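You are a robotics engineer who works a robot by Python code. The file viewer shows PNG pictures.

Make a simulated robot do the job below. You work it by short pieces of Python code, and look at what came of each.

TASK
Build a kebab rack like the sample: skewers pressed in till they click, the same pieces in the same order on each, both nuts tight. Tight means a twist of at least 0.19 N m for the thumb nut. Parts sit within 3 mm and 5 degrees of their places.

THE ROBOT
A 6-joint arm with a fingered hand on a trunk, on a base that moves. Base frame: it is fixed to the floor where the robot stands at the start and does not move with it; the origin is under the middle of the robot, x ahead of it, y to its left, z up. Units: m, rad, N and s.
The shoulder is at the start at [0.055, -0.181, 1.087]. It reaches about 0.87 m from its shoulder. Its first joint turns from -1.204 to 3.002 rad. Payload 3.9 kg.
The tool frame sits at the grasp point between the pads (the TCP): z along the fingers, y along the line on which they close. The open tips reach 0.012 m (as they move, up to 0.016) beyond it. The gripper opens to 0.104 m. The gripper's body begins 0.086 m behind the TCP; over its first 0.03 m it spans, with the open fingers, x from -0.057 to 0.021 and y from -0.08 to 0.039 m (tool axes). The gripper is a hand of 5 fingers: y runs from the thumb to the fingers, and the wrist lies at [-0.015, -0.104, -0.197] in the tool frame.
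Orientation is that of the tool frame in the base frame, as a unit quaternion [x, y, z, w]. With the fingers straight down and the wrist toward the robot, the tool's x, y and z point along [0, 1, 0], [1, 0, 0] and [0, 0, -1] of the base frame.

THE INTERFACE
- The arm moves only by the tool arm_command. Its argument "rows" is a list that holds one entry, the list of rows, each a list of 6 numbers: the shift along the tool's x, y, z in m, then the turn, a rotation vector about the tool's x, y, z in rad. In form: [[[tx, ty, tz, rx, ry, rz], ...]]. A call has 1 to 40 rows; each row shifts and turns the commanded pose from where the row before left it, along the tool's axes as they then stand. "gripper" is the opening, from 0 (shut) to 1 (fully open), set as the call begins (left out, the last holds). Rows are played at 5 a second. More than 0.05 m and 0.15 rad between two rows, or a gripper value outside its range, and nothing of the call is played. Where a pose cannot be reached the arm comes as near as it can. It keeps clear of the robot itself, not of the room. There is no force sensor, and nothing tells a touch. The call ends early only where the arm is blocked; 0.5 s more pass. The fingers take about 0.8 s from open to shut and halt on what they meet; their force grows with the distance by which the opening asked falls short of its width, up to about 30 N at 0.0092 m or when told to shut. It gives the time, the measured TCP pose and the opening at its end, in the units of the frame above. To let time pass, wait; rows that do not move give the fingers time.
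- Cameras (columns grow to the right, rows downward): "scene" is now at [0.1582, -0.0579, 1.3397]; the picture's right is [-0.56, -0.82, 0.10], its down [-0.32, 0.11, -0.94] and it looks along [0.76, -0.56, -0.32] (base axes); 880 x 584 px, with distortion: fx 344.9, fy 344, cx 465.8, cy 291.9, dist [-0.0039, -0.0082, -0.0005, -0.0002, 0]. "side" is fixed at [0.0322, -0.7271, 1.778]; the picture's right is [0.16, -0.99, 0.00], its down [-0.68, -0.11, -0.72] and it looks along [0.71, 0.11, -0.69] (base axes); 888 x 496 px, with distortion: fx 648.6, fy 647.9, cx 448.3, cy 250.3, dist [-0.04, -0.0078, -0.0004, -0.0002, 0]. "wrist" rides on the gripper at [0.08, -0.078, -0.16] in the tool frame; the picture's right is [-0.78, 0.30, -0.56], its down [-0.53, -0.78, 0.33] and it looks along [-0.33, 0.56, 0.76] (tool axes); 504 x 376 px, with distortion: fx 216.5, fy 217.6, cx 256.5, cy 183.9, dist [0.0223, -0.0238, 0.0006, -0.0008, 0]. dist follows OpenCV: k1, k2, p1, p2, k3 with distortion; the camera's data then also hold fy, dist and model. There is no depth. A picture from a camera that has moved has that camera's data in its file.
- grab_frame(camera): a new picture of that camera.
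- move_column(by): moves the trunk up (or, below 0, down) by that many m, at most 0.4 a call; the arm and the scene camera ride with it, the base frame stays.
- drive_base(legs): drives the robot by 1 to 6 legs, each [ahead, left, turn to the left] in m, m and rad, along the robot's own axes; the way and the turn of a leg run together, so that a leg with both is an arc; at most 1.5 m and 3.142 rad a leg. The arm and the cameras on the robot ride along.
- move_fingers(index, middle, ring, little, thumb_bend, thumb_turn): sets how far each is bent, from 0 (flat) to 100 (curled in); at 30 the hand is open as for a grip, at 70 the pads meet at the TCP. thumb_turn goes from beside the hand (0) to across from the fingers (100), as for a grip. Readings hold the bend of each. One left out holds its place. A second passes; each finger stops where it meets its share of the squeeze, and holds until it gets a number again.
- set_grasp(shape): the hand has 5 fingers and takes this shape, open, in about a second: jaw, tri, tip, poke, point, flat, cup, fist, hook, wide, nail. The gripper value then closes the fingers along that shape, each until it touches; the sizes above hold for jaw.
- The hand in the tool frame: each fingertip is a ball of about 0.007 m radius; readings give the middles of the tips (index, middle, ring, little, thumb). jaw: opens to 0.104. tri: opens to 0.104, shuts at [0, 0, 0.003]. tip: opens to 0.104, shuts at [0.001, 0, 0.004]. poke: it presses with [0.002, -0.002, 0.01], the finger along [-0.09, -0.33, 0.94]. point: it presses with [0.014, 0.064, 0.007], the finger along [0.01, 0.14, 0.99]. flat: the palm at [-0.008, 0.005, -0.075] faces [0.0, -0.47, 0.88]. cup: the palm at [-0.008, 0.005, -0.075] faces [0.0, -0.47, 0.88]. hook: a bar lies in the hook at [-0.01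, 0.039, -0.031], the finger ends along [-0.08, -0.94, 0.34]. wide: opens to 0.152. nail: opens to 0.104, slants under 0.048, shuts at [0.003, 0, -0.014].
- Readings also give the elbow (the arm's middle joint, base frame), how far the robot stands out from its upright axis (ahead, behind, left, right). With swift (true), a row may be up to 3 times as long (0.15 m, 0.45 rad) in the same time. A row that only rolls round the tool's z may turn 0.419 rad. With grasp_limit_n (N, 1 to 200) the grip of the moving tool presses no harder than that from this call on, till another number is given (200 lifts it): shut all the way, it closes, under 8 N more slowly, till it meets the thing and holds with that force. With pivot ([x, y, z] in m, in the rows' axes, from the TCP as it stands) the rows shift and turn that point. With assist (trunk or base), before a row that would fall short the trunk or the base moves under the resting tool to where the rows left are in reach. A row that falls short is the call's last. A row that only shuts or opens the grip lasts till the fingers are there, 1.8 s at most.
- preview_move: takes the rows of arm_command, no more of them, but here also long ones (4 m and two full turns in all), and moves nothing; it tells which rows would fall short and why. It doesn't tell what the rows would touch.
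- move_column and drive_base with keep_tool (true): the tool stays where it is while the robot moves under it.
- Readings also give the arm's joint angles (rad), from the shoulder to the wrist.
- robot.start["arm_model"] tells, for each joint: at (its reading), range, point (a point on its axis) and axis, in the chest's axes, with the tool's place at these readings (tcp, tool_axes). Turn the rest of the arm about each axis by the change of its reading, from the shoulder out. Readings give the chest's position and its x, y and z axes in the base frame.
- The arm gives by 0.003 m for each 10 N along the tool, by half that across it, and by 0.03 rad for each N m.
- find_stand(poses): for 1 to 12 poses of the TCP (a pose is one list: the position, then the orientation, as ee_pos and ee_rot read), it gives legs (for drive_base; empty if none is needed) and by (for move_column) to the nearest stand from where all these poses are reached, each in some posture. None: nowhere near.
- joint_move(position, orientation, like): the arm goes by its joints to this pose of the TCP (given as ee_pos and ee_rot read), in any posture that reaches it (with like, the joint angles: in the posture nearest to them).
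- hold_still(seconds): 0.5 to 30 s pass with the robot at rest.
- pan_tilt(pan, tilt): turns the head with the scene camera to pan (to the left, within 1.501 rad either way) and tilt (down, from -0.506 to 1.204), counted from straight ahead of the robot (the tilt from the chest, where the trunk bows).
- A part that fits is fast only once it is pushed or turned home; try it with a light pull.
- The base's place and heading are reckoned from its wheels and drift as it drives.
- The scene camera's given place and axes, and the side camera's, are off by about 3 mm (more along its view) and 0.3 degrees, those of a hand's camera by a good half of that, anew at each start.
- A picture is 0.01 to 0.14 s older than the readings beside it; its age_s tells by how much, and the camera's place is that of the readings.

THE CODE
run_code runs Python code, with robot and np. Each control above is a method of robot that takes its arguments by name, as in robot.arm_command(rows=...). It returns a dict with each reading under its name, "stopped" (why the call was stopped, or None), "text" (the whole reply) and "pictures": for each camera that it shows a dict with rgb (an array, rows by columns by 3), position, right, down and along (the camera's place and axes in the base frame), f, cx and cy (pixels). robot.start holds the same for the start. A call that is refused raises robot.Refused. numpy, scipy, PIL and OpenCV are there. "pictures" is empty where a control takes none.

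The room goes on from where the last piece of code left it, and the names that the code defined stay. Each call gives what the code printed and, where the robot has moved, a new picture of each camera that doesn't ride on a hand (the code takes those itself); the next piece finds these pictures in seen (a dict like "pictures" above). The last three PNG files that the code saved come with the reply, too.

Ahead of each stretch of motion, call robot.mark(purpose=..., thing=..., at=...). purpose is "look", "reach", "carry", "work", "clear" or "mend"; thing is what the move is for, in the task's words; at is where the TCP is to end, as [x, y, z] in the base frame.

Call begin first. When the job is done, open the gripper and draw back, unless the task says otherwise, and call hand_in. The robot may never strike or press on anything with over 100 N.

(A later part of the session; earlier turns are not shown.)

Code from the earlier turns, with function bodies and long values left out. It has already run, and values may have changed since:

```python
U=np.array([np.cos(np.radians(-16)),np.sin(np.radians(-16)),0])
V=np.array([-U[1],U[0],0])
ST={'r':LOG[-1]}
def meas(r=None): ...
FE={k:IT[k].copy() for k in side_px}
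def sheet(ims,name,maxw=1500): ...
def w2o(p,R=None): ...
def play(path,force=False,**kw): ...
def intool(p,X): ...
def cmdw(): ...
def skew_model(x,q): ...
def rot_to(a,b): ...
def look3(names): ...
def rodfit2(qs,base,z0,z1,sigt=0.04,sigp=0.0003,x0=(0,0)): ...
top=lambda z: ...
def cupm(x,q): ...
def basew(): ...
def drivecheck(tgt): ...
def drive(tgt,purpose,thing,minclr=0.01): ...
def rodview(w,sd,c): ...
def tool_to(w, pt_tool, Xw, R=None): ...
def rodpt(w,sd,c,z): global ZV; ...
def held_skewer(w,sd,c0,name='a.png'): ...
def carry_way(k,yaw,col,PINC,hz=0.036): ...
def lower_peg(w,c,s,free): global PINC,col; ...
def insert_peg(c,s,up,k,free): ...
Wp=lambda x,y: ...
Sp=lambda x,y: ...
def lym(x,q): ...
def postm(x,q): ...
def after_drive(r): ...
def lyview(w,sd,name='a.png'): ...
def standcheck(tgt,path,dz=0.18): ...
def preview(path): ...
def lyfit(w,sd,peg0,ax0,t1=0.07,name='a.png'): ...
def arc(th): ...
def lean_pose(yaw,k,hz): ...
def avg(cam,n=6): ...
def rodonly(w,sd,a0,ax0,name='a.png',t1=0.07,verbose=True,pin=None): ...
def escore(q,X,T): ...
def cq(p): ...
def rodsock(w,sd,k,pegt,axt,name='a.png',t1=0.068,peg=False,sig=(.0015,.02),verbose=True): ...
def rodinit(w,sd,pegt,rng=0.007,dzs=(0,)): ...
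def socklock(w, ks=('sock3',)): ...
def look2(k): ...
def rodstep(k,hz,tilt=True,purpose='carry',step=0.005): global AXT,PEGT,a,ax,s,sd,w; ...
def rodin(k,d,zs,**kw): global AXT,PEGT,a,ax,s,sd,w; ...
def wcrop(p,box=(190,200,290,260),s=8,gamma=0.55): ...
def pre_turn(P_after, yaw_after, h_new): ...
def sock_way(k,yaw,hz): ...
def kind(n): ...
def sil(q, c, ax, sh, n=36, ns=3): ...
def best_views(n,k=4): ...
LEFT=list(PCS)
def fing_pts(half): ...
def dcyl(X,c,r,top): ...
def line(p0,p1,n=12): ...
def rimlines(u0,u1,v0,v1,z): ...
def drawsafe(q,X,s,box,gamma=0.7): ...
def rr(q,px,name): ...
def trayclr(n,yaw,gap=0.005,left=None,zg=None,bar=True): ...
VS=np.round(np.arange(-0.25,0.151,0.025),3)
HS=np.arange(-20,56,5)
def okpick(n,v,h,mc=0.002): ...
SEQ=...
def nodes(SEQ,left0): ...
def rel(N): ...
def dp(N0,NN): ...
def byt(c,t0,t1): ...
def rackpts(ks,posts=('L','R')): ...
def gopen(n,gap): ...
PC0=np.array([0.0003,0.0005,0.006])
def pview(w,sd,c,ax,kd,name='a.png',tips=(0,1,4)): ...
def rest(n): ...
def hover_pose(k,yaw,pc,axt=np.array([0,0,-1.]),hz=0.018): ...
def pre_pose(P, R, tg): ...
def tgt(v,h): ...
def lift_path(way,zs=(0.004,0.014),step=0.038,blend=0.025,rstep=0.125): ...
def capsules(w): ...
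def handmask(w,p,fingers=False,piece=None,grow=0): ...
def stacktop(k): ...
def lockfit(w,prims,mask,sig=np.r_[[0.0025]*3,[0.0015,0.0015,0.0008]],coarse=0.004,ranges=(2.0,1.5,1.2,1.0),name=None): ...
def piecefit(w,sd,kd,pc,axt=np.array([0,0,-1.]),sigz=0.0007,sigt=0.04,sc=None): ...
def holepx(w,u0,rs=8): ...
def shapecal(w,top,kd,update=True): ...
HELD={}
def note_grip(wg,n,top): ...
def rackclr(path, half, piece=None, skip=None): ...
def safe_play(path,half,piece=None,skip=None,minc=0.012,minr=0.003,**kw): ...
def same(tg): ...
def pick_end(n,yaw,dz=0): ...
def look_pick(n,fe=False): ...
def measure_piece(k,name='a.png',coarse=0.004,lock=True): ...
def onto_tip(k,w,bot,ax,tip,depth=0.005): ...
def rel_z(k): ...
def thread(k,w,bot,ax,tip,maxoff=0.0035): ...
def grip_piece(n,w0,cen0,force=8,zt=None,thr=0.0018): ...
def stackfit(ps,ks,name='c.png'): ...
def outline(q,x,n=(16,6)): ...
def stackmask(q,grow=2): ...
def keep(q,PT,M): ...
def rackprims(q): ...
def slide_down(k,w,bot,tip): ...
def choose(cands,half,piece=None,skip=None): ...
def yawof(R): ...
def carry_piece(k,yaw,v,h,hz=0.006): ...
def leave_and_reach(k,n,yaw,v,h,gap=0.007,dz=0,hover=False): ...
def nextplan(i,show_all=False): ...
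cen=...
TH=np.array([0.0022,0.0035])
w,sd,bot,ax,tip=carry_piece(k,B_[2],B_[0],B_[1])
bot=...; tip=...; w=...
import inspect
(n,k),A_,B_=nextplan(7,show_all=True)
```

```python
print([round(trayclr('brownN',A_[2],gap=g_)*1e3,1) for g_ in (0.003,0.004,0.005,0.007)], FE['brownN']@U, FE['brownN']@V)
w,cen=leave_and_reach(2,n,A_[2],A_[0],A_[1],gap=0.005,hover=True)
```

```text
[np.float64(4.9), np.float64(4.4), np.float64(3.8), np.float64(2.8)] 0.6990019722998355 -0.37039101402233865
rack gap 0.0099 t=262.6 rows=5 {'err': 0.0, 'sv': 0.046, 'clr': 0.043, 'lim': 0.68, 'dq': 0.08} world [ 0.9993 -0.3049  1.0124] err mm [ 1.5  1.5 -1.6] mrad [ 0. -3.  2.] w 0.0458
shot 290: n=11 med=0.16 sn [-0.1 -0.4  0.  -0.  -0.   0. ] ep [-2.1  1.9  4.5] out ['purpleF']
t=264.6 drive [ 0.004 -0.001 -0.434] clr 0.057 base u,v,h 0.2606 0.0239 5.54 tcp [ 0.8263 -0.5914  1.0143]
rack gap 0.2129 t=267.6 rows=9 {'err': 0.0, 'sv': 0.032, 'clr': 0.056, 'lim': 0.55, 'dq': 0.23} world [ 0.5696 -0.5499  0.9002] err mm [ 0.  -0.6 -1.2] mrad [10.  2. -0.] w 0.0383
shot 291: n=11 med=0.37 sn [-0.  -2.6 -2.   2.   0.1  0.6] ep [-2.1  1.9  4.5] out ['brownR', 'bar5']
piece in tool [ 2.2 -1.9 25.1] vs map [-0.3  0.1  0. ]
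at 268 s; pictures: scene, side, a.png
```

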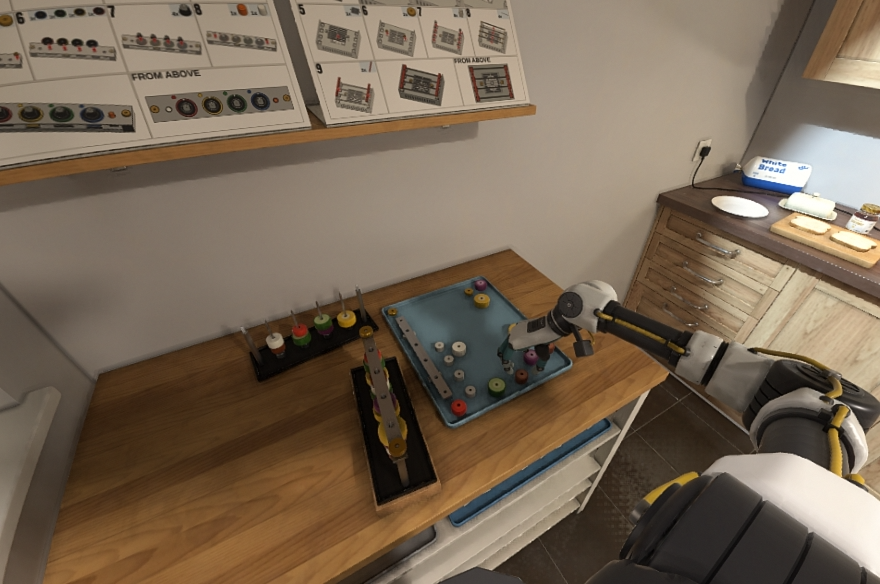

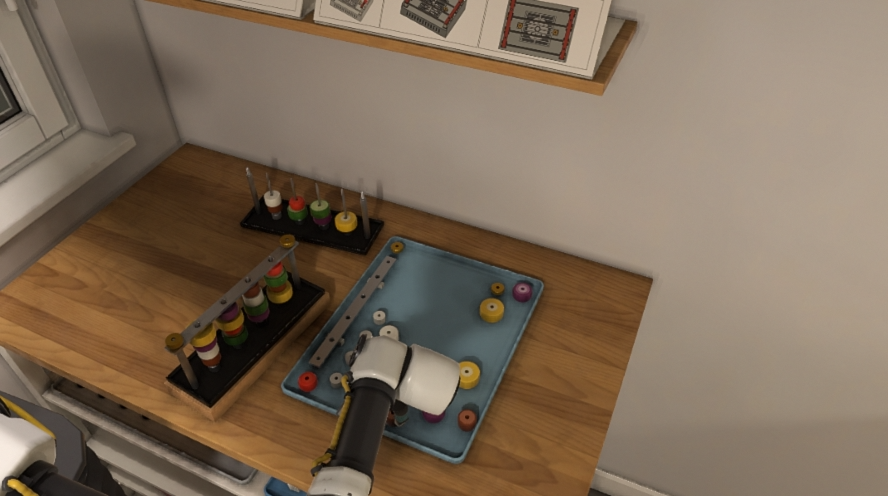

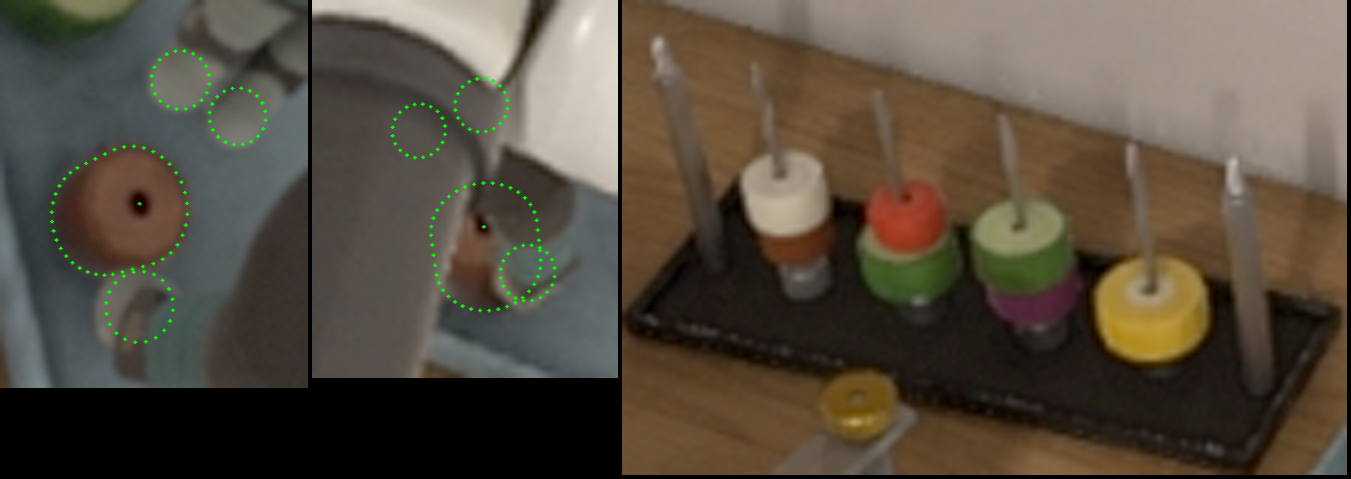

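```python
print(PC0)
def descend(n,w,cen,dz=0,off=(0,0)):
    cp,cR=cmdw();e=intool(w,cen)-PC0-np.array([off[0],off[1],dz]);d=cR@e
    path=[w2o(cp+np.r_[d[:2]*a_,d[2]*b_],cR) for a_,b_ in((0.8,0.2),(1,0.6),(1,0.9),(1,1))]
    robot.mark(purpose='reach',thing=kind(n)+' piece',at=[float(a_) for a_ in path[-1][0]]);r=play(path);return look_pick(n)
w,cen=descend(n,w,cen)
e_=intool(w,cen)-PC0
if np.abs(e_).max()<0.004: r=grip_piece(n,w,cen,thr=0.0018)
```

```text
[0.0003 0.0005 0.006 ]
t=268.8 rows=4 {'err': 0.0, 'sv': 0.04, 'clr': 0.037, 'lim': 0.76, 'dq': 0.03} world [ 0.5659 -0.5501  0.8821] err mm [-0.6 -1.1 -0.3] mrad [ 9. -0. -0.] w 0.0383
shot 293: n=9 med=0.45 sn [ 0.1 -0.2 -2.   1.   0.   0.2] ep [-2.1  1.9  4.5] out ['brownR', 'bar3']
piece in tool [-0.2  1.2  7. ] vs map [-0.1 -0.5  0. ]
t=270.2 rows=5 {'err': 0.0, 'sv': 0.046, 'clr': 0.037, 'lim': 0.78, 'dq': 0.03} world [ 0.5689 -0.5486  0.8819] err mm [ 0.1 -1.1 -0.5] mrad [ 9. -0. -0.] w 0.0243
grip: top in tool [-0.2 -1.  -3.2] moved [0.6 0.3 0. ]
z before/after -2.7 -3.2 top [-0.3 -0.8 -3. ] width 0.0243
at 270 s; pictures: scene, side, a.png
```

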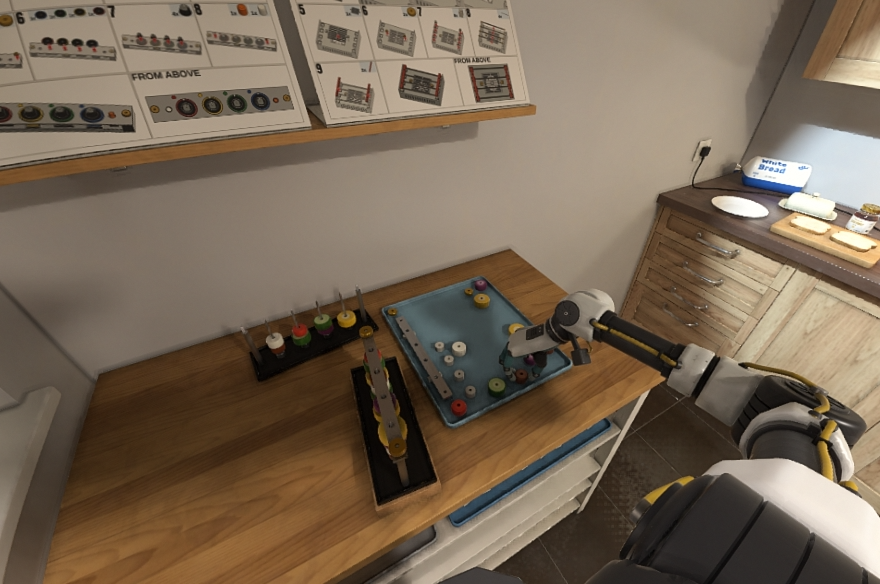

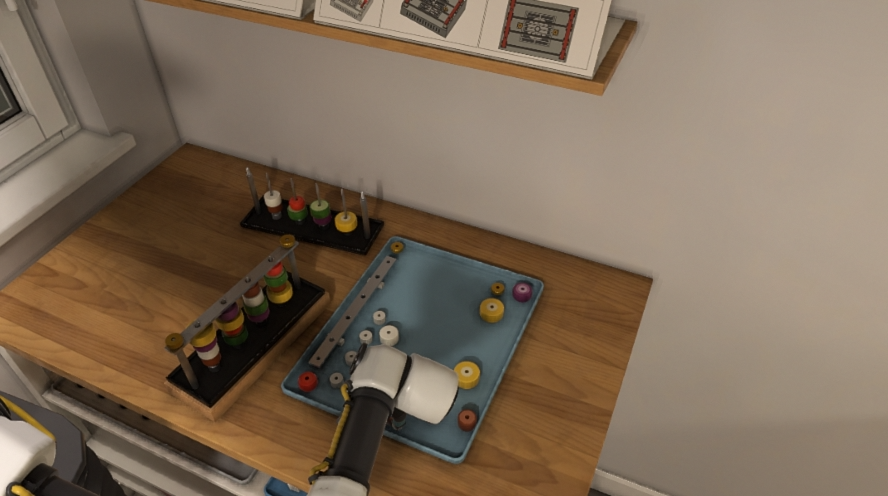

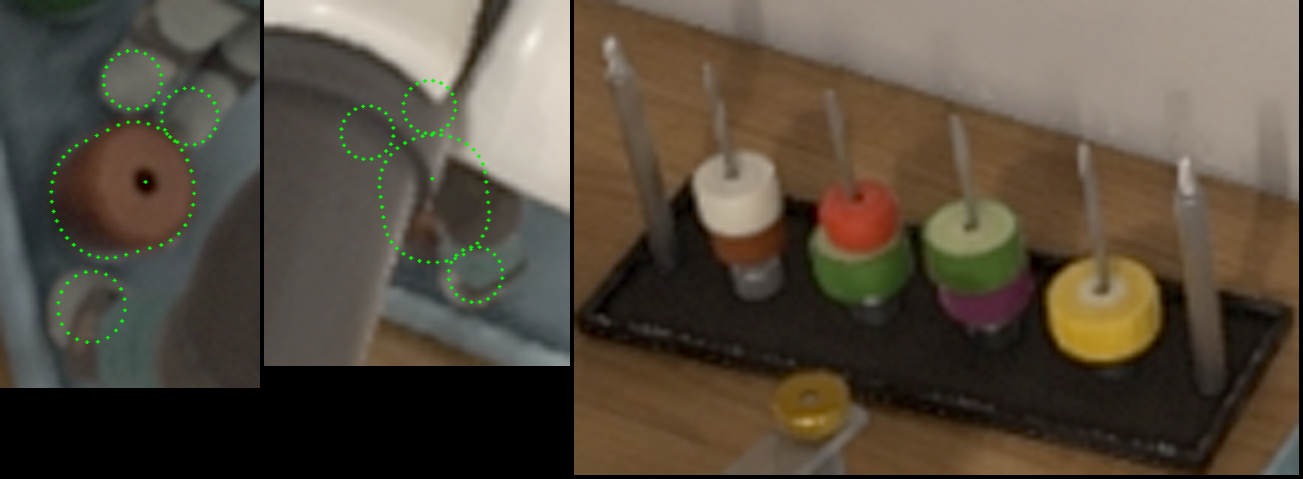

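```python
w,sd,bot,ax,tip=carry_piece(k,B_[2],B_[0],B_[1]);ok=False
if np.linalg.norm(HELD['du'])<1.1: ok,w,bot,tip=thread(k,w,bot,ax,tip)
print(ok)
```

```text
rack gap 0.3072 t=273.6 rows=11 {'err': 0.0, 'sv': 0.031, 'clr': 0.041, 'lim': 0.6, 'dq': 0.18} world [ 0.7634 -0.6668  1.016 ] err mm [ 0.1 -1.4 -1.4] mrad [ 2.  3. -4.] w 0.0219
shot 296: n=7 med=0.12 sn [-0.4 -0.2 -0.  -0.   0.   0. ] ep [-0.8  1.4 -5. ] out ['whiteL', 'cup1']
t=275.6 drive [-0.013 -0.021  0.512] clr 0.05 base u,v,h 0.2549 0.0016 34.91 tcp [ 0.9906 -0.3632  1.0169]
width 0.0233 0.0243
lock [-1.8 -1.9  1.  -0.9 -0.6  0.2] n 144 mad 0.38
bottom hole - tip [ 1.6  -4.52 18.41] axis [ 0.004 -0.     1.   ] | hole px moved [1.2  0.26] | side: left,up [1.5 0.1] lower by -0.47
False
at 276 s; pictures: scene, side, a.png
```

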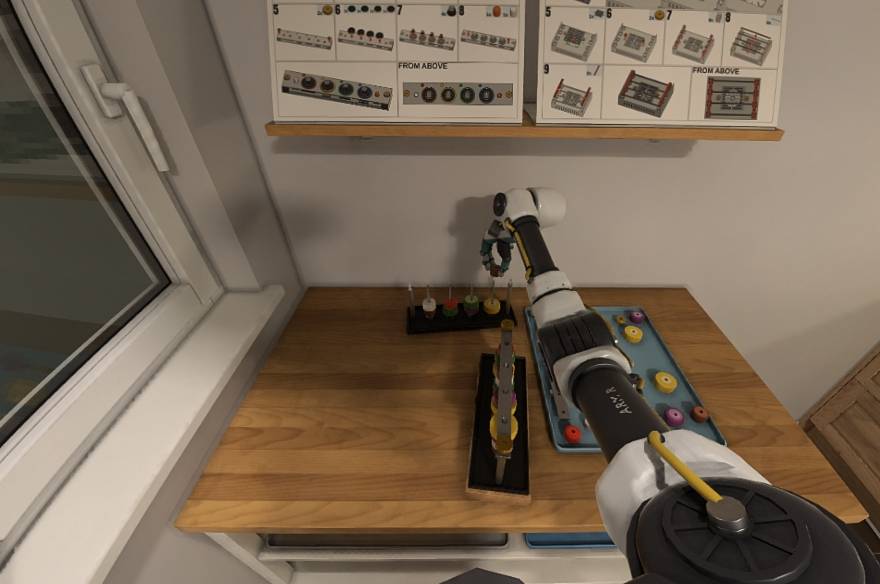

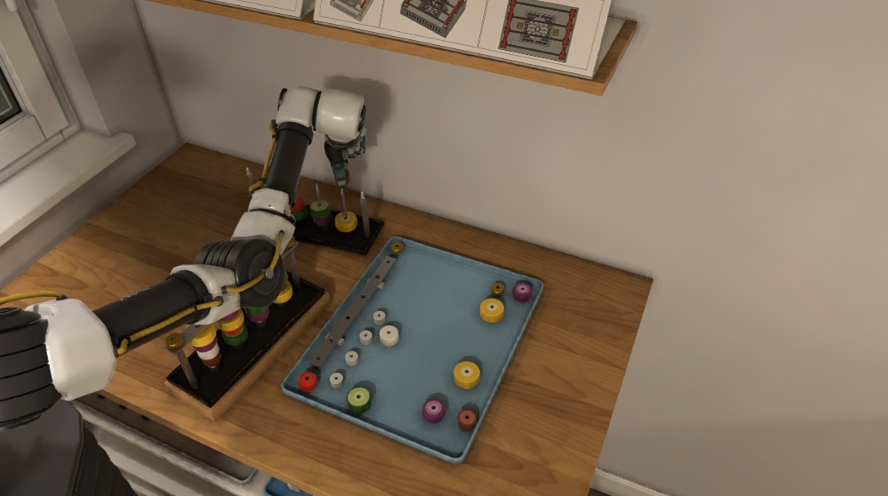

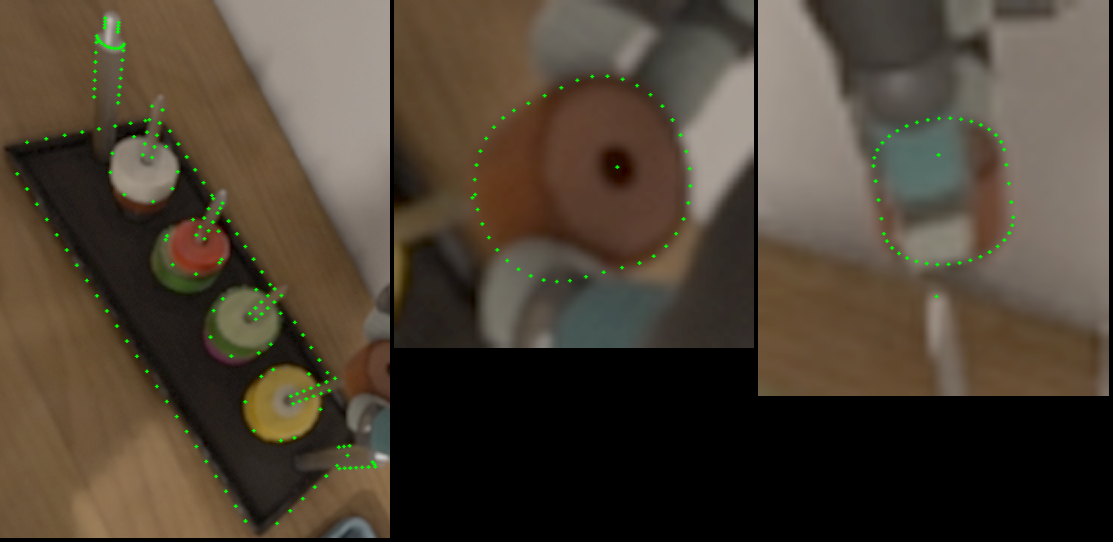

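```python
u=HELD['uh'];bx=(int(u[0]-35),int(u[1]-28),int(u[0]+25),int(u[1]+32))
sheet([wcrop(HELD['wg'],bx,10,0.6),wcrop(avg('wrist',3),bx,10,0.6)],'a.png',1800)
```

```text
at 276 s; pictures: a.png
```

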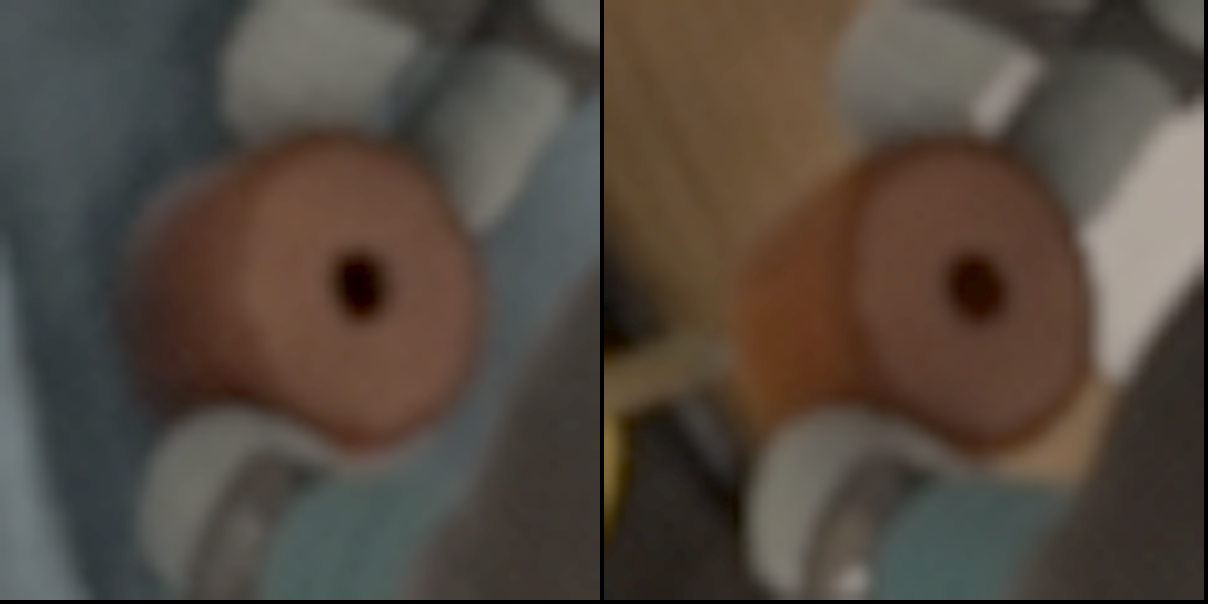

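```python
ok,w,bot,tip=thread(k,w,bot,ax,tip);print(ok)
```

```text
t=276.5 rows=4 {'err': 0.0, 'sv': 0.054, 'clr': 0.055, 'lim': 0.66, 'dq': 0.03} world [ 0.9898 -0.358   1.0029] err mm [ 0.8  0.7 -0.1] mrad [1. 2. 0.] w 0.0233
lock [-0.  -3.4 -1.4 -0.1  0.6  0.3] n 131 mad 0.33
bottom hole - tip [0.48 0.03 3.79] axis [ 0.002 -0.     1.   ] | hole px moved [1.17 0.26] | side: left,up [0.7 1.2] lower by -0.55
t=277.6 rows=4 {'err': 0.0, 'sv': 0.055, 'clr': 0.066, 'lim': 0.68, 'dq': 0.02} world [ 0.9886 -0.3592  0.9939] err mm [-0.1 -0.7 -0.3] mrad [1. 2. 0.] w 0.0233
lock [-1.  -2.6 -0.8 -0.9  0.9  0.2] n 129 mad 0.39
bottom hole - tip [ 0.74 -0.29 -5.18] axis [ 0.002 -0.001  1.   ] | hole px moved [1.18 0.29] | side: left,up [0.7 0.4] lower by -0.31
threaded dz lag -0.3
True
at 278 s; pictures: scene, side, a.png
```

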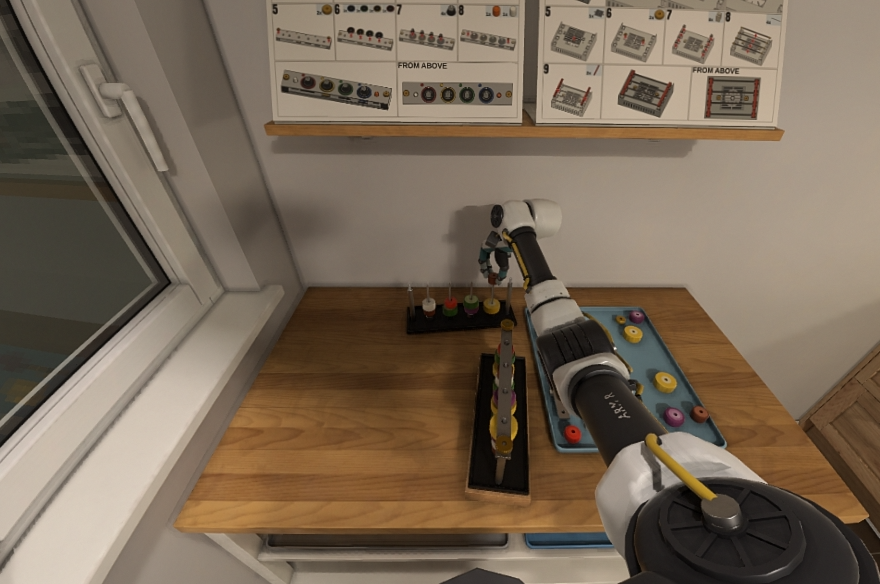

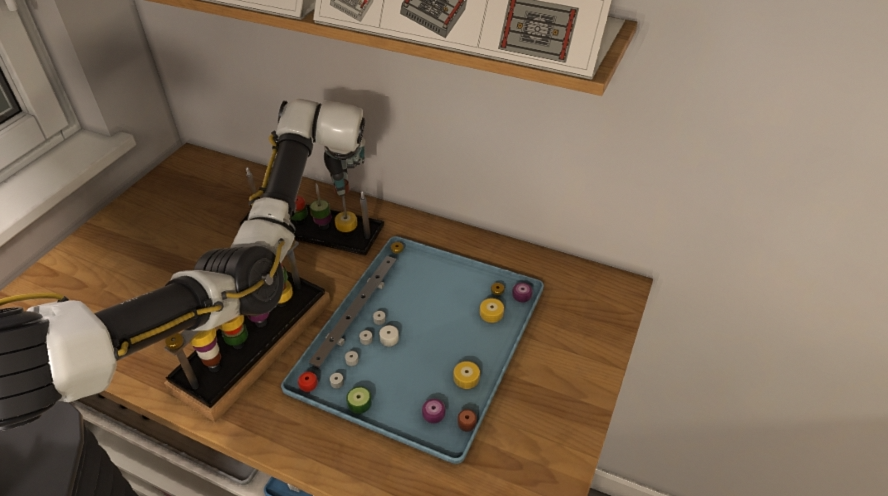

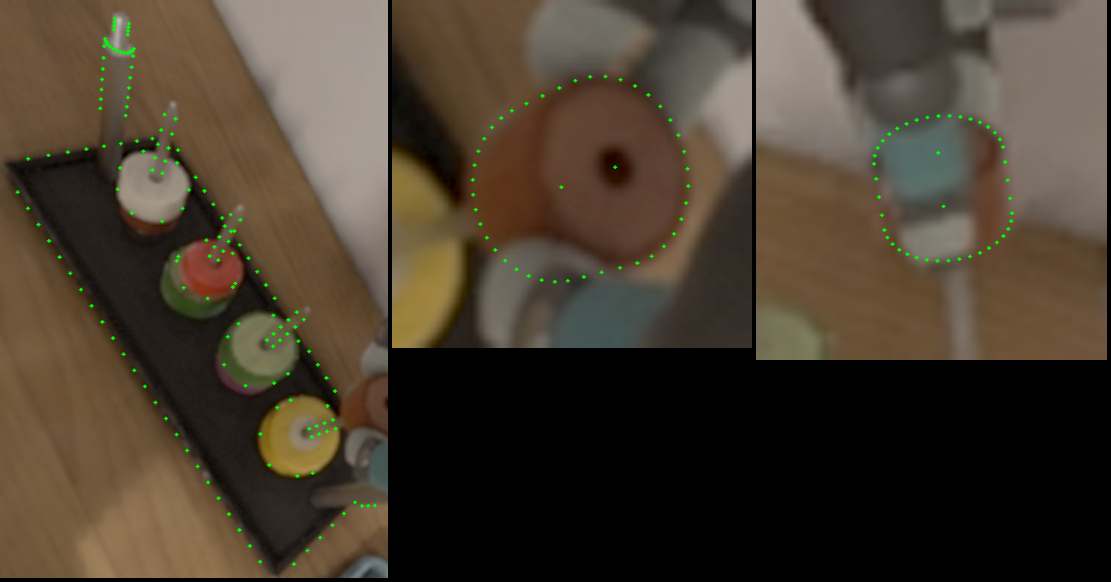

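```python
r=slide_down(3,w,bot,tip)
(n,k),A_,B_=nextplan(8)
w,cen=leave_and_reach(3,n,A_[2],A_[0],A_[1],gap=0.007)
```

```text
t=279.1 rows=5 {'err': 0.0, 'sv': 0.05, 'clr': 0.064, 'lim': 0.7, 'dq': 0.04} world [ 0.9881 -0.3587  0.9376] err mm [-0.1 -0.4 -2.5] mrad [1. 2. 0.] w 0.0235
lowered 54 [[0.0077, 0.0179, 0.0043], [-0.0091, 0.0182, 0.0039], [-0.0249, -0.0038, -0.0654], [-0.0367, -0.0055, -0.0702], [0.0001, -0.0198, 0.0026]]
purpleN  pick v-0.000 h   0 yaw -15 clr  17 -> S1 v-0.025 h  40 yaw  25 q1.32
rack gap 0.01 t=281.7 rows=5 {'err': 0.0, 'sv': 0.05, 'clr': 0.055, 'lim': 0.65, 'dq': 0.06} world [ 0.9877 -0.3581  1.0122] err mm [-0.5  0.2 -1.8] mrad [1. 2. 0.] w 0.0342
shot 304: n=14 med=0.18 sn [ 0.5 -0.1  0.  -0.  -0.   0.1] ep [-1.9  1.8  2.7] out []
t=283.9 drive [ 0.001 -0.    -0.609] clr 0.054 base u,v,h 0.2523 -0.0016 0.05 tcp [ 0.6924 -0.7288  1.0136]
rack gap 0.3857 t=286.5 rows=8 {'err': 0.0, 'sv': 0.064, 'clr': 0.036, 'lim': 0.62, 'dq': 0.19} world [ 0.5879 -0.6134  0.8821] err mm [-0.1 -2.4  0.7] mrad [ 1. -4.  6.] w 0.0491
shot 305: n=4 med=0.28 sn [-0.5 -2.5  0.8  1.5 -0.7  0.2] ep [-1.9  1.8  2.7] out []
piece in tool [ 2.1 -2.5  5.8] vs map [ 0.3 -0.4  0. ]
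at 287 s; pictures: scene, side, a.png
```

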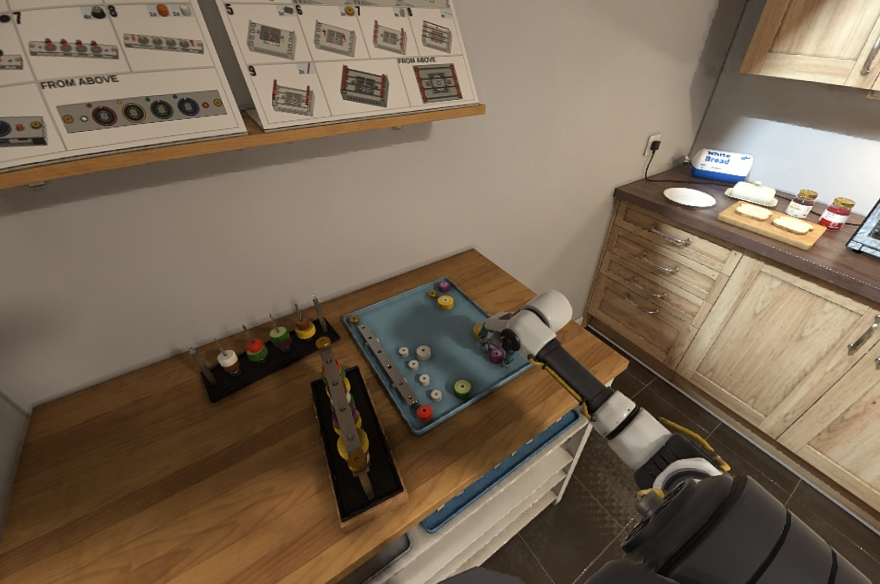

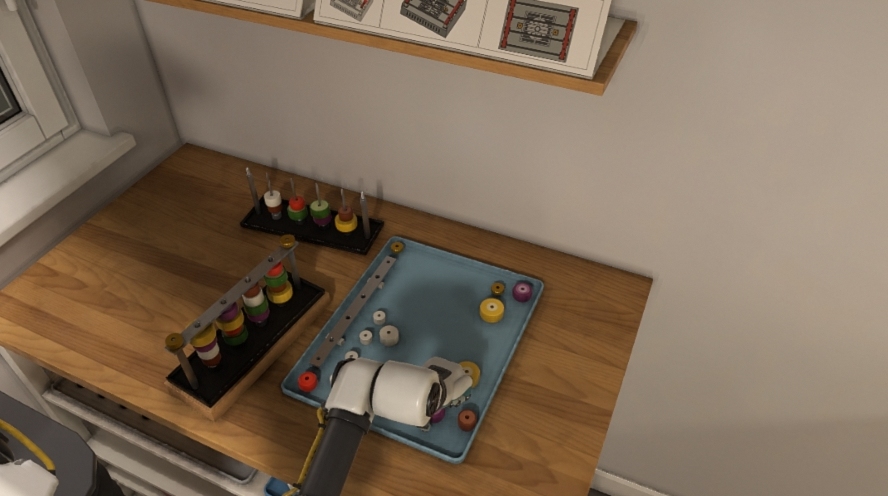

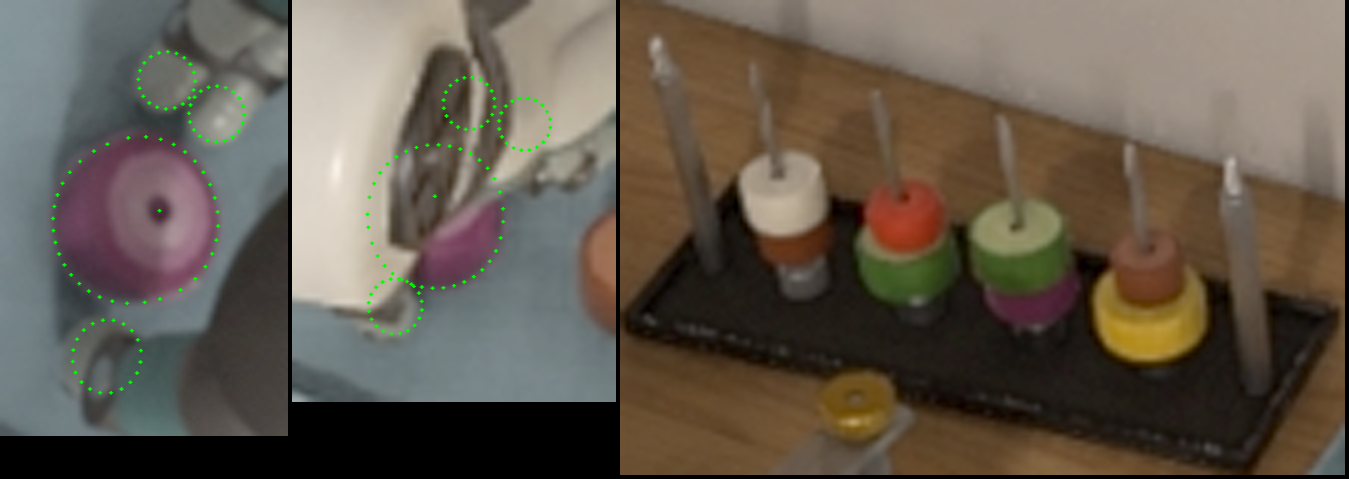

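```python
r=grip_piece(n,w,cen,thr=0.0015)
w,sd,bot,ax,tip=carry_piece(k,B_[2],B_[0],B_[1]);ok=False
if np.linalg.norm(HELD['du'])<1.3: ok,w,bot,tip=thread(k,w,bot,ax,tip)
print(ok)
```

```text
t=288.0 rows=5 {'err': 0.0, 'sv': 0.078, 'clr': 0.036, 'lim': 0.77, 'dq': 0.01} world [ 0.5887 -0.6097  0.8797] err mm [ 0.3 -0.5 -1.7] mrad [-0. -3.  6.] w 0.0297
grip: top in tool [-0.3 -2.8 -3.9] moved [-2.1  0.1  0. ]
z before/after -3.9 -3.9 top [-0.3 -2.8 -3.9] width 0.0297
rack gap 0.2863 t=291.1 rows=10 {'err': 0.0, 'sv': 0.063, 'clr': 0.04, 'lim': 0.58, 'dq': 0.19} world [ 0.7769 -0.6443  1.0155] err mm [ 0.1  1.6 -1. ] mrad [-2.  2.  3.] w 0.0308
shot 308: n=9 med=0.09 sn [-0.4  0.1 -0.   0.   0.   0. ] ep [  0.5   1.4 -10.4] out []
t=293.6 drive [-0.005 -0.024  0.695] clr 0.05 base u,v,h 0.2617 -0.0185 39.58 tcp [ 1.0215 -0.1945  1.0148]
width 0.0308 0.0297
lock [ 1.4  0.9 -1.9 -0.9  0.   0.2] n 111 mad 0.46
bottom hole - tip [ 4.19 -2.92 16.71] axis [-0.002 -0.006  1.   ] | hole px moved [ 0.96 -0.06] | side: left,up [1.8 1.1] lower by -0.9
t=295.2 rows=4 {'err': 0.0, 'sv': 0.064, 'clr': 0.045, 'lim': 0.69, 'dq': 0.03} world [ 1.017  -0.1917  1.0031] err mm [-0.4 -0.1  0.5] mrad [ 0.  0. -0.] w 0.0308
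lock [ 1.6  1.1 -2.7  0.7 -0.3  0.2] n 96 mad 0.45
bottom hole - tip [0.54 0.79 5.3 ] axis [-0.    -0.004  1.   ] | hole px moved [ 0.97 -0.06] | side: left,up [ 0.9 -0.7] lower by -0.04
t=296.3 rows=4 {'err': 0.0, 'sv': 0.065, 'clr': 0.041, 'lim': 0.7, 'dq': 0.04} world [ 1.0166 -0.1924  0.9923] err mm [-0.1  0.   0. ] mrad [ 2. -1. -0.] w 0.0312
lock [ 0.5 -0.2 -1.7 -0.4 -0.7  0.3] n 93 mad 0.48
bottom hole - tip [-0.42 -0.54 -5.34] axis [-0.005 -0.005  1.   ] | hole px moved [ 0.97 -0.22] | side: left,up [0.8 0.4] lower by -0.36
threaded dz lag 0.0
True
at 296 s; pictures: scene, side, a.png
```

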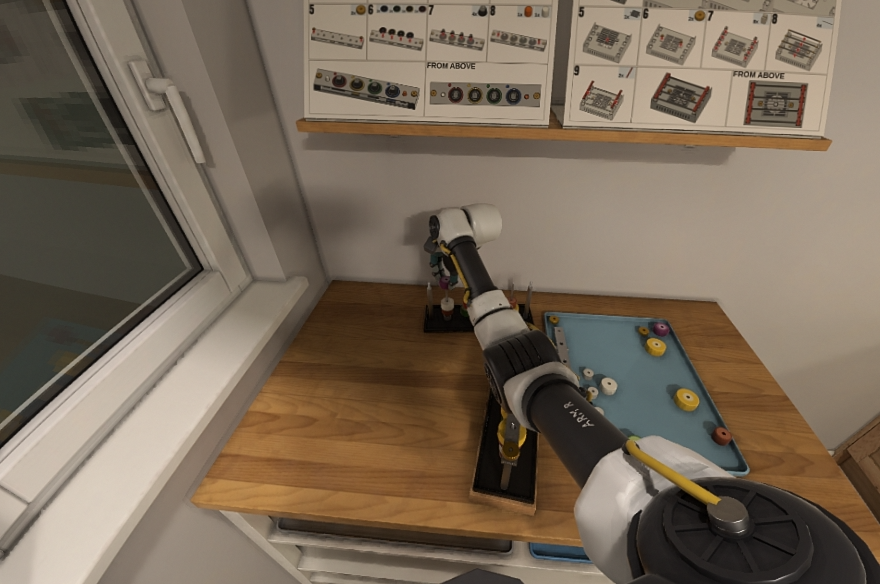

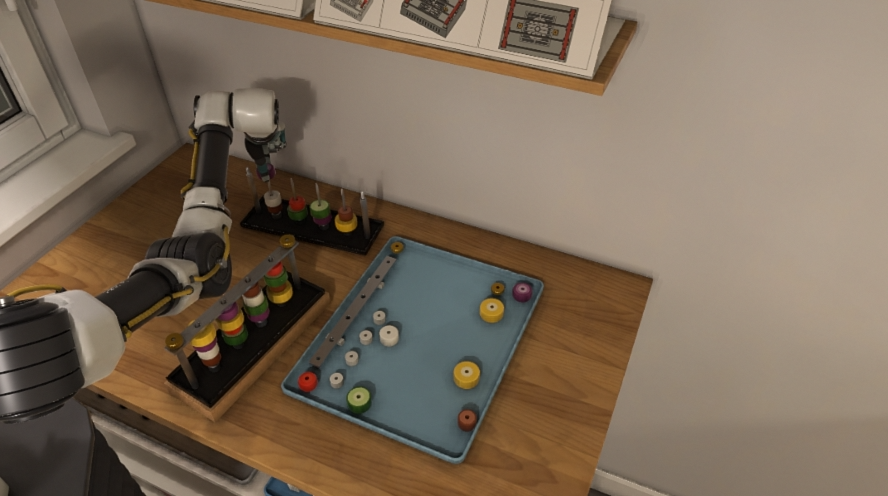

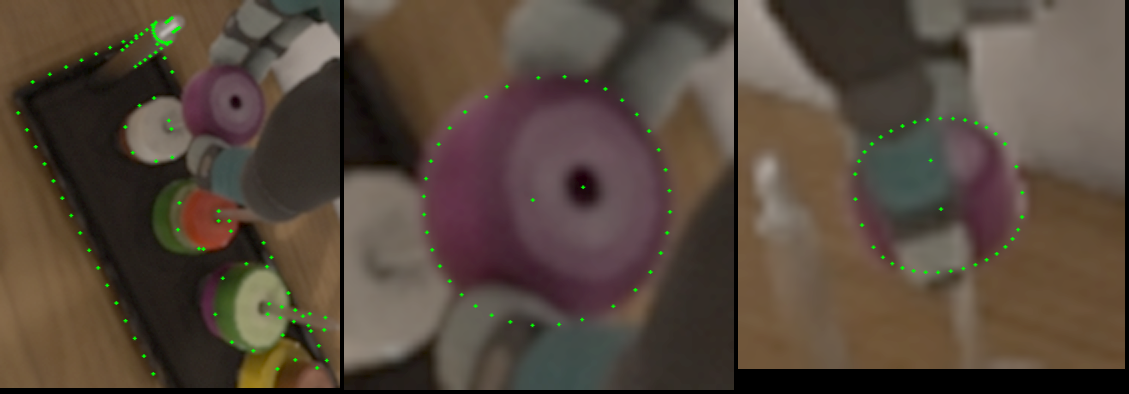

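```python
r=slide_down(0,w,bot,tip)
(n,k),A_,B_=nextplan(9)
print([round(trayclr(n,A_[2],gap=g_)*1e3,1) for g_ in (0.003,0.004,0.005,0.007)])
w,cen=leave_and_reach(0,n,A_[2],A_[0],A_[1],gap=0.005,hover=True)
```

```text
t=297.8 rows=5 {'err': 0.0, 'sv': 0.059, 'clr': 0.03, 'lim': 0.73, 'dq': 0.05} world [ 1.0169 -0.1916  0.9431] err mm [-0.1  0.5  0.2] mrad [ 0.  0. -0.] w 0.0297
lowered 49 [[0.0081, 0.0195, 0.0049], [-0.009, 0.0218, 0.004], [-0.0246, -0.0038, -0.0663], [-0.0372, -0.0051, -0.0711], [-0.0002, -0.0252, 0.0029]]
yellowF  pick v-0.025 h  30 yaw -40 clr   5 -> S2 v-0.025 h  30 yaw   5 q1.10
[np.float64(5.9), np.float64(5.5), np.float64(5.2), np.float64(4.6)]
rack gap 0.0126 t=299.8 rows=5 {'err': 0.0, 'sv': 0.059, 'clr': 0.03, 'lim': 0.67, 'dq': 0.06} world [ 1.0167 -0.192   1.0149] err mm [-0.3  0.1  0.9] mrad [ 0.  0. -0.] w 0.0427
shot 315: n=5 med=0.07 sn [-0.   0.2  0.  -0.  -0.  -0. ] ep [-0.3  0.6 -6.6] out []
t=301.3 drive [-0.005  0.003 -0.167] clr 0.044 base u,v,h 0.2516 -0.0217 30.0 tcp [ 0.9802 -0.3211  1.0146]
rack gap 0.0211 t=304.3 rows=13 {'err': 0.0, 'sv': 0.049, 'clr': 0.056, 'lim': 0.56, 'dq': 0.15} world [ 0.8129 -0.6802  0.8997] err mm [-0.6 -0.4 -1.6] mrad [-2. -1.  1.] w 0.052
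shot 316: n=1 med=0.25 sn [ 1.5 -0.9  1.   0.6  0.7 -0.2] ep [-0.3  0.6 -6.6] out []
piece in tool [ 0.8  0.9 24.4] vs map [ 0.2 -0.1  0. ]
at 304 s; pictures: scene, side, a.png
```

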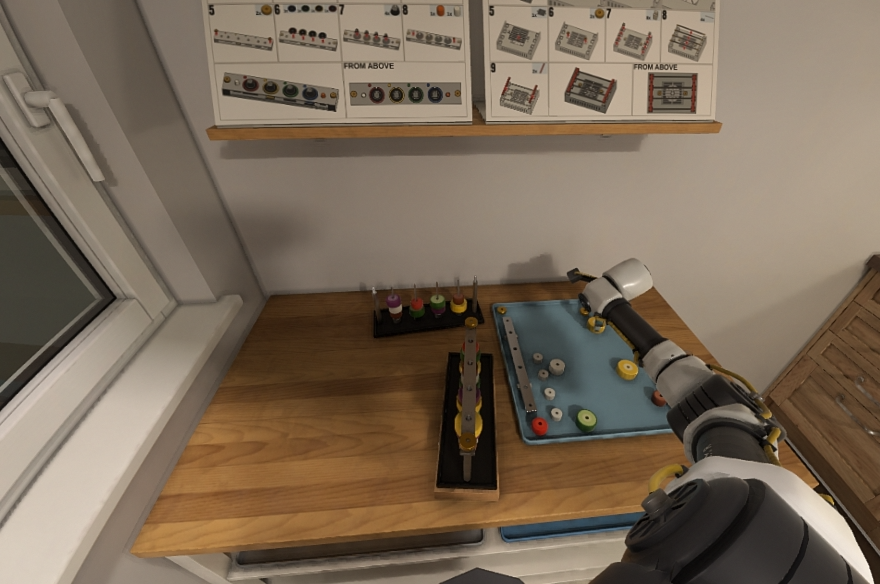

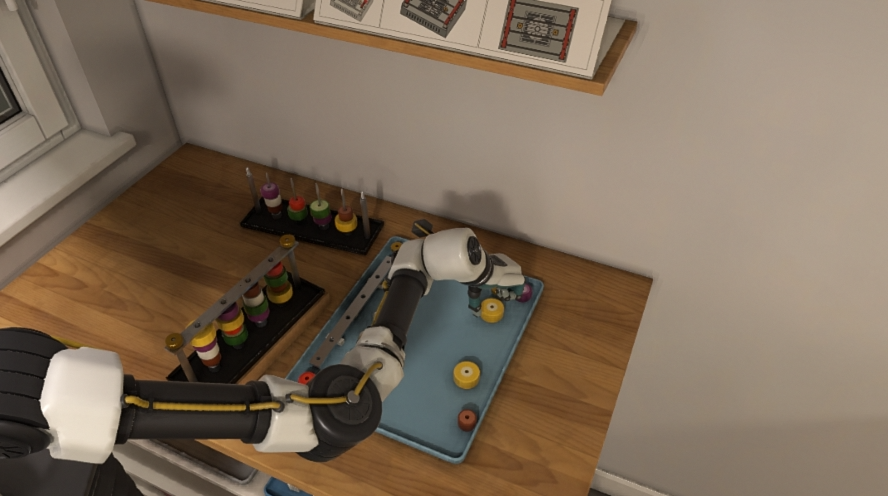

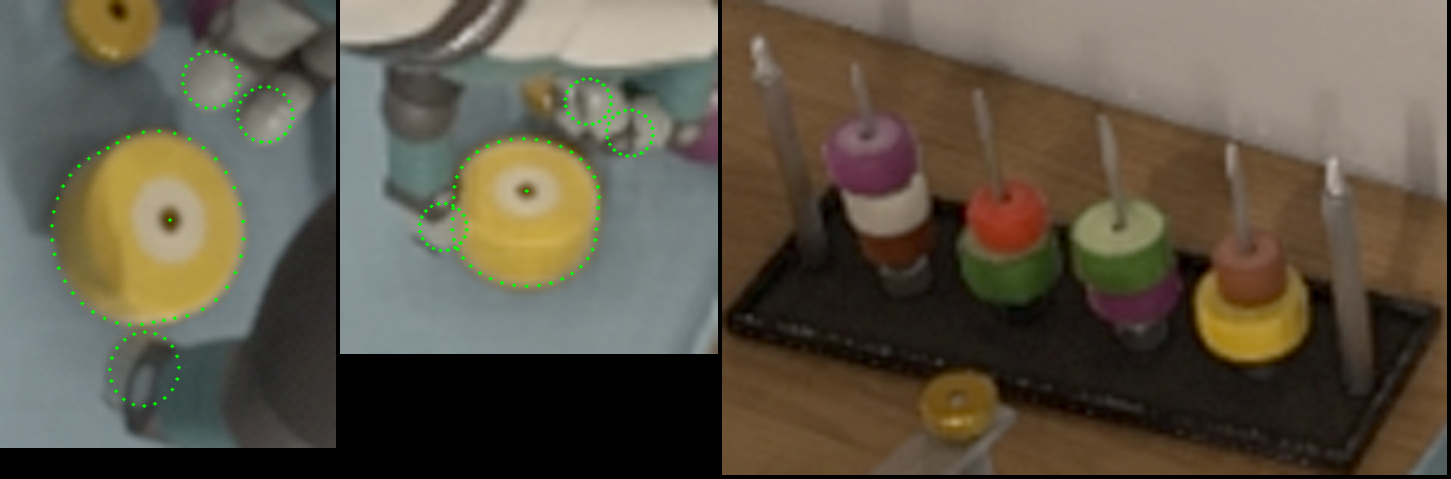

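```python
w,cen=descend(n,w,cen)
e_=intool(w,cen)-PC0
assert np.abs(e_).max()<0.004
r=grip_piece(n,w,cen,thr=0.002)
w,sd,bot,ax,tip=carry_piece(k,B_[2],B_[0],B_[1]);ok=False
if np.linalg.norm(HELD['du'])<1.3: ok,w,bot,tip=thread(k,w,bot,ax,tip)
print(ok)
```

```text
t=305.4 rows=4 {'err': 0.0, 'sv': 0.053, 'clr': 0.038, 'lim': 0.99, 'dq': 0.05} world [ 0.8144 -0.6797  0.8824] err mm [ 0.3 -0.1 -0.6] mrad [-2. -1.  1.] w 0.052
few features ['nutB']
piece in tool [-0.3  0.5  8. ] vs map [ 1.  -1.8  0. ]
t 306.5 w 0.0374 [56.0, 55.0, 96.0, 97.0, 56.0, 100.0] [[0.0087, 0.0254, 0.0033], [-0.0094, 0.0261, 0.0037], [-0.0254, -0.0065, -0.0566], [-0.037, -0.008, -0.0634], [0.0002, -0.0259, 0.0021]]
few features ['nutB']
grip: top in tool [-0.5 -0.4 -1.7] moved [ 0.1 -1.5  0. ]
z before/after -1.7 -1.7 top [-0.5 -0.4 -1.7] width 0.0374
rack gap 0.0158 t=311.2 rows=18 {'err': 0.0, 'sv': 0.049, 'clr': 0.036, 'lim': 0.51, 'dq': 0.14} world [ 1.0072 -0.251   1.0064] err mm [ 0.2 -1.3 -0.3] mrad [3. 2. 1.] w 0.0354
width 0.0354 0.0374
lock [-0.4  0.1 -4.1 -0.3 -0.1  0.2] n 116 mad 0.42
bottom hole - tip [ 0.95 -1.36  5.58] axis [-0.001 -0.002  1.   ] | hole px moved [0.09 0.37] | side: left,up [ 1.2 -0.8] lower by -0.1
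t=312.3 rows=4 {'err': 0.0, 'sv': 0.059, 'clr': 0.054, 'lim': 0.57, 'dq': 0.01} world [ 1.006  -0.2503  0.9961] err mm [-0.1 -1.5  0. ] mrad [3. 2. 1.] w 0.0354
lock [-0.7 -0.9 -1.6 -0.6  0.4  0.2] n 106 mad 0.32
bottom hole - tip [ 0.17 -0.96 -4.89] axis [-0.001 -0.001  1.   ] | hole px moved [0.1  0.39] | side: left,up [ 0.5 -0.3] lower by -0.04
threaded dz lag 0.0
True
at 312 s; pictures: scene, side, a.png
```

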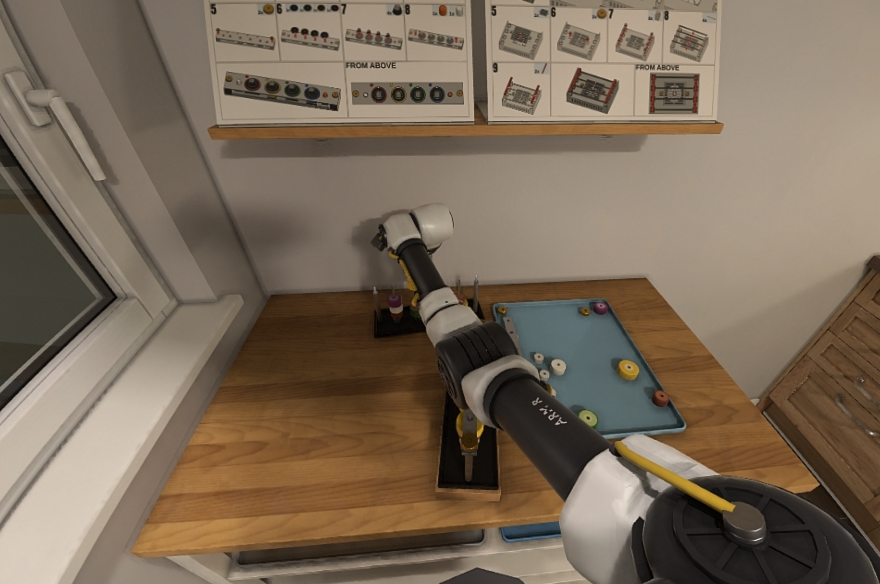

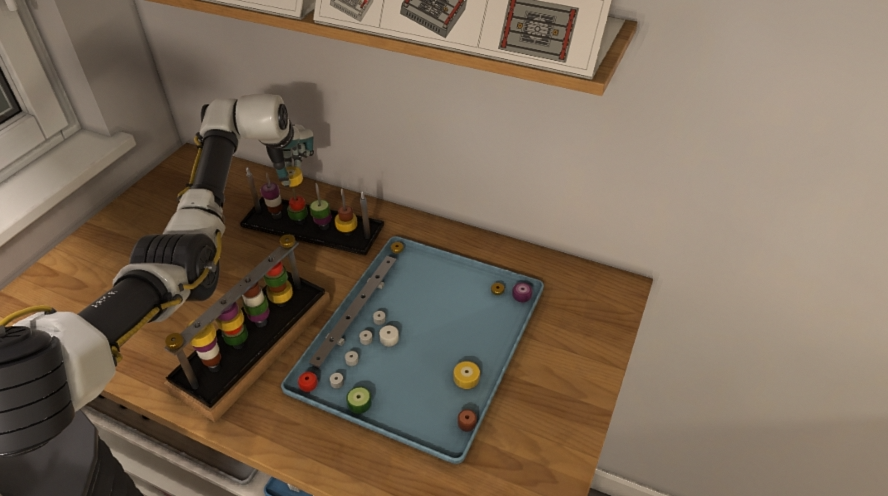

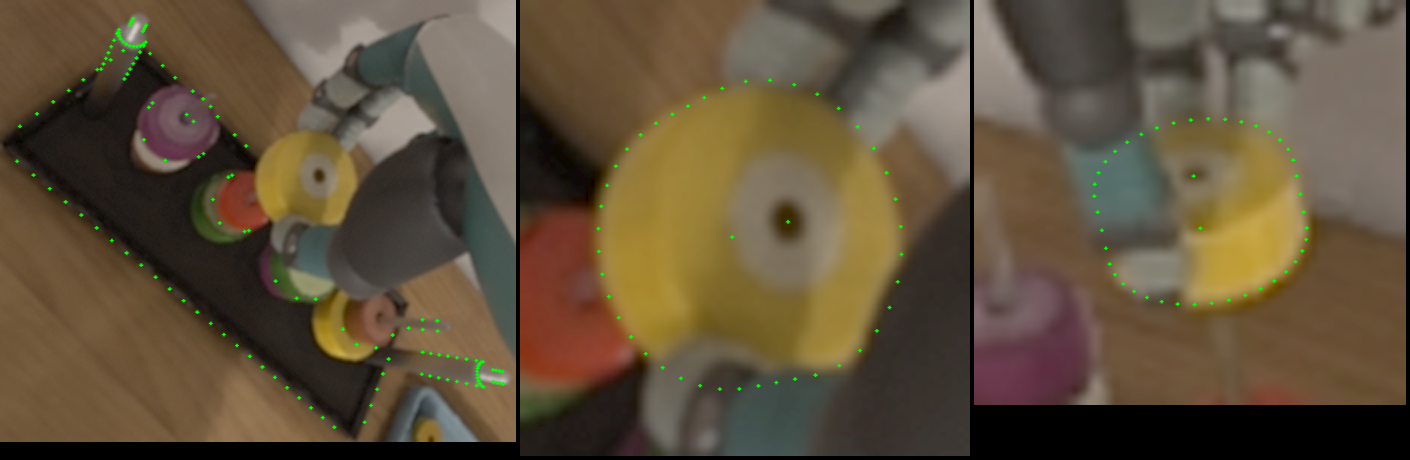

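```python
r=slide_down(1,w,bot,tip)
(n,k),A_,B_=nextplan(10)
print([round(trayclr(n,A_[2],gap=g_)*1e3,1) for g_ in (0.003,0.004,0.005,0.007)])
w,cen=leave_and_reach(1,n,A_[2],A_[0],A_[1],gap=0.005,hover=True)
```

```text
t=313.7 rows=5 {'err': 0.0, 'sv': 0.051, 'clr': 0.044, 'lim': 0.56, 'dq': 0.04} world [ 1.0068 -0.249   0.9454] err mm [ 0.8 -0.9 -0.1] mrad [3. 2. 1.] w 0.0355
lowered 51 [[0.0087, 0.0254, 0.0033], [-0.0094, 0.0261, 0.0037], [-0.0245, -0.005, -0.0647], [-0.0371, -0.0059, -0.0696], [0.0008, -0.026, 0.0042]]
whiteL   pick v-0.025 h  30 yaw -40 clr   5 -> S3 v-0.025 h  30 yaw   5 q1.30
[np.float64(5.3), np.float64(5.3), np.float64(5.2), np.float64(5.0)]
Traceback (most recent call last):
  File "code180", line 4, in <module>
    w,cen=leave_and_reach(1,n,A_[2],A_[0],A_[1],gap=0.005,hover=True)
          ~~~~~~~~~~~~~~~^^^^^^^^^^^^^^^^^^^^^^^^^^^^^^^^^^^^^^^^^^^^
  File "code164", line 41, in leave_and_reach
    path=choose(C,gg*0.052+0.007,None,k);robot.mark(purpose='reach',thing=name,at=[float(a_) for a_ in path[-1][0]])
  File "code164", line 10, in choose
    raise RuntimeError('no path')
RuntimeError: no path
at 314 s; pictures: scene, side
```

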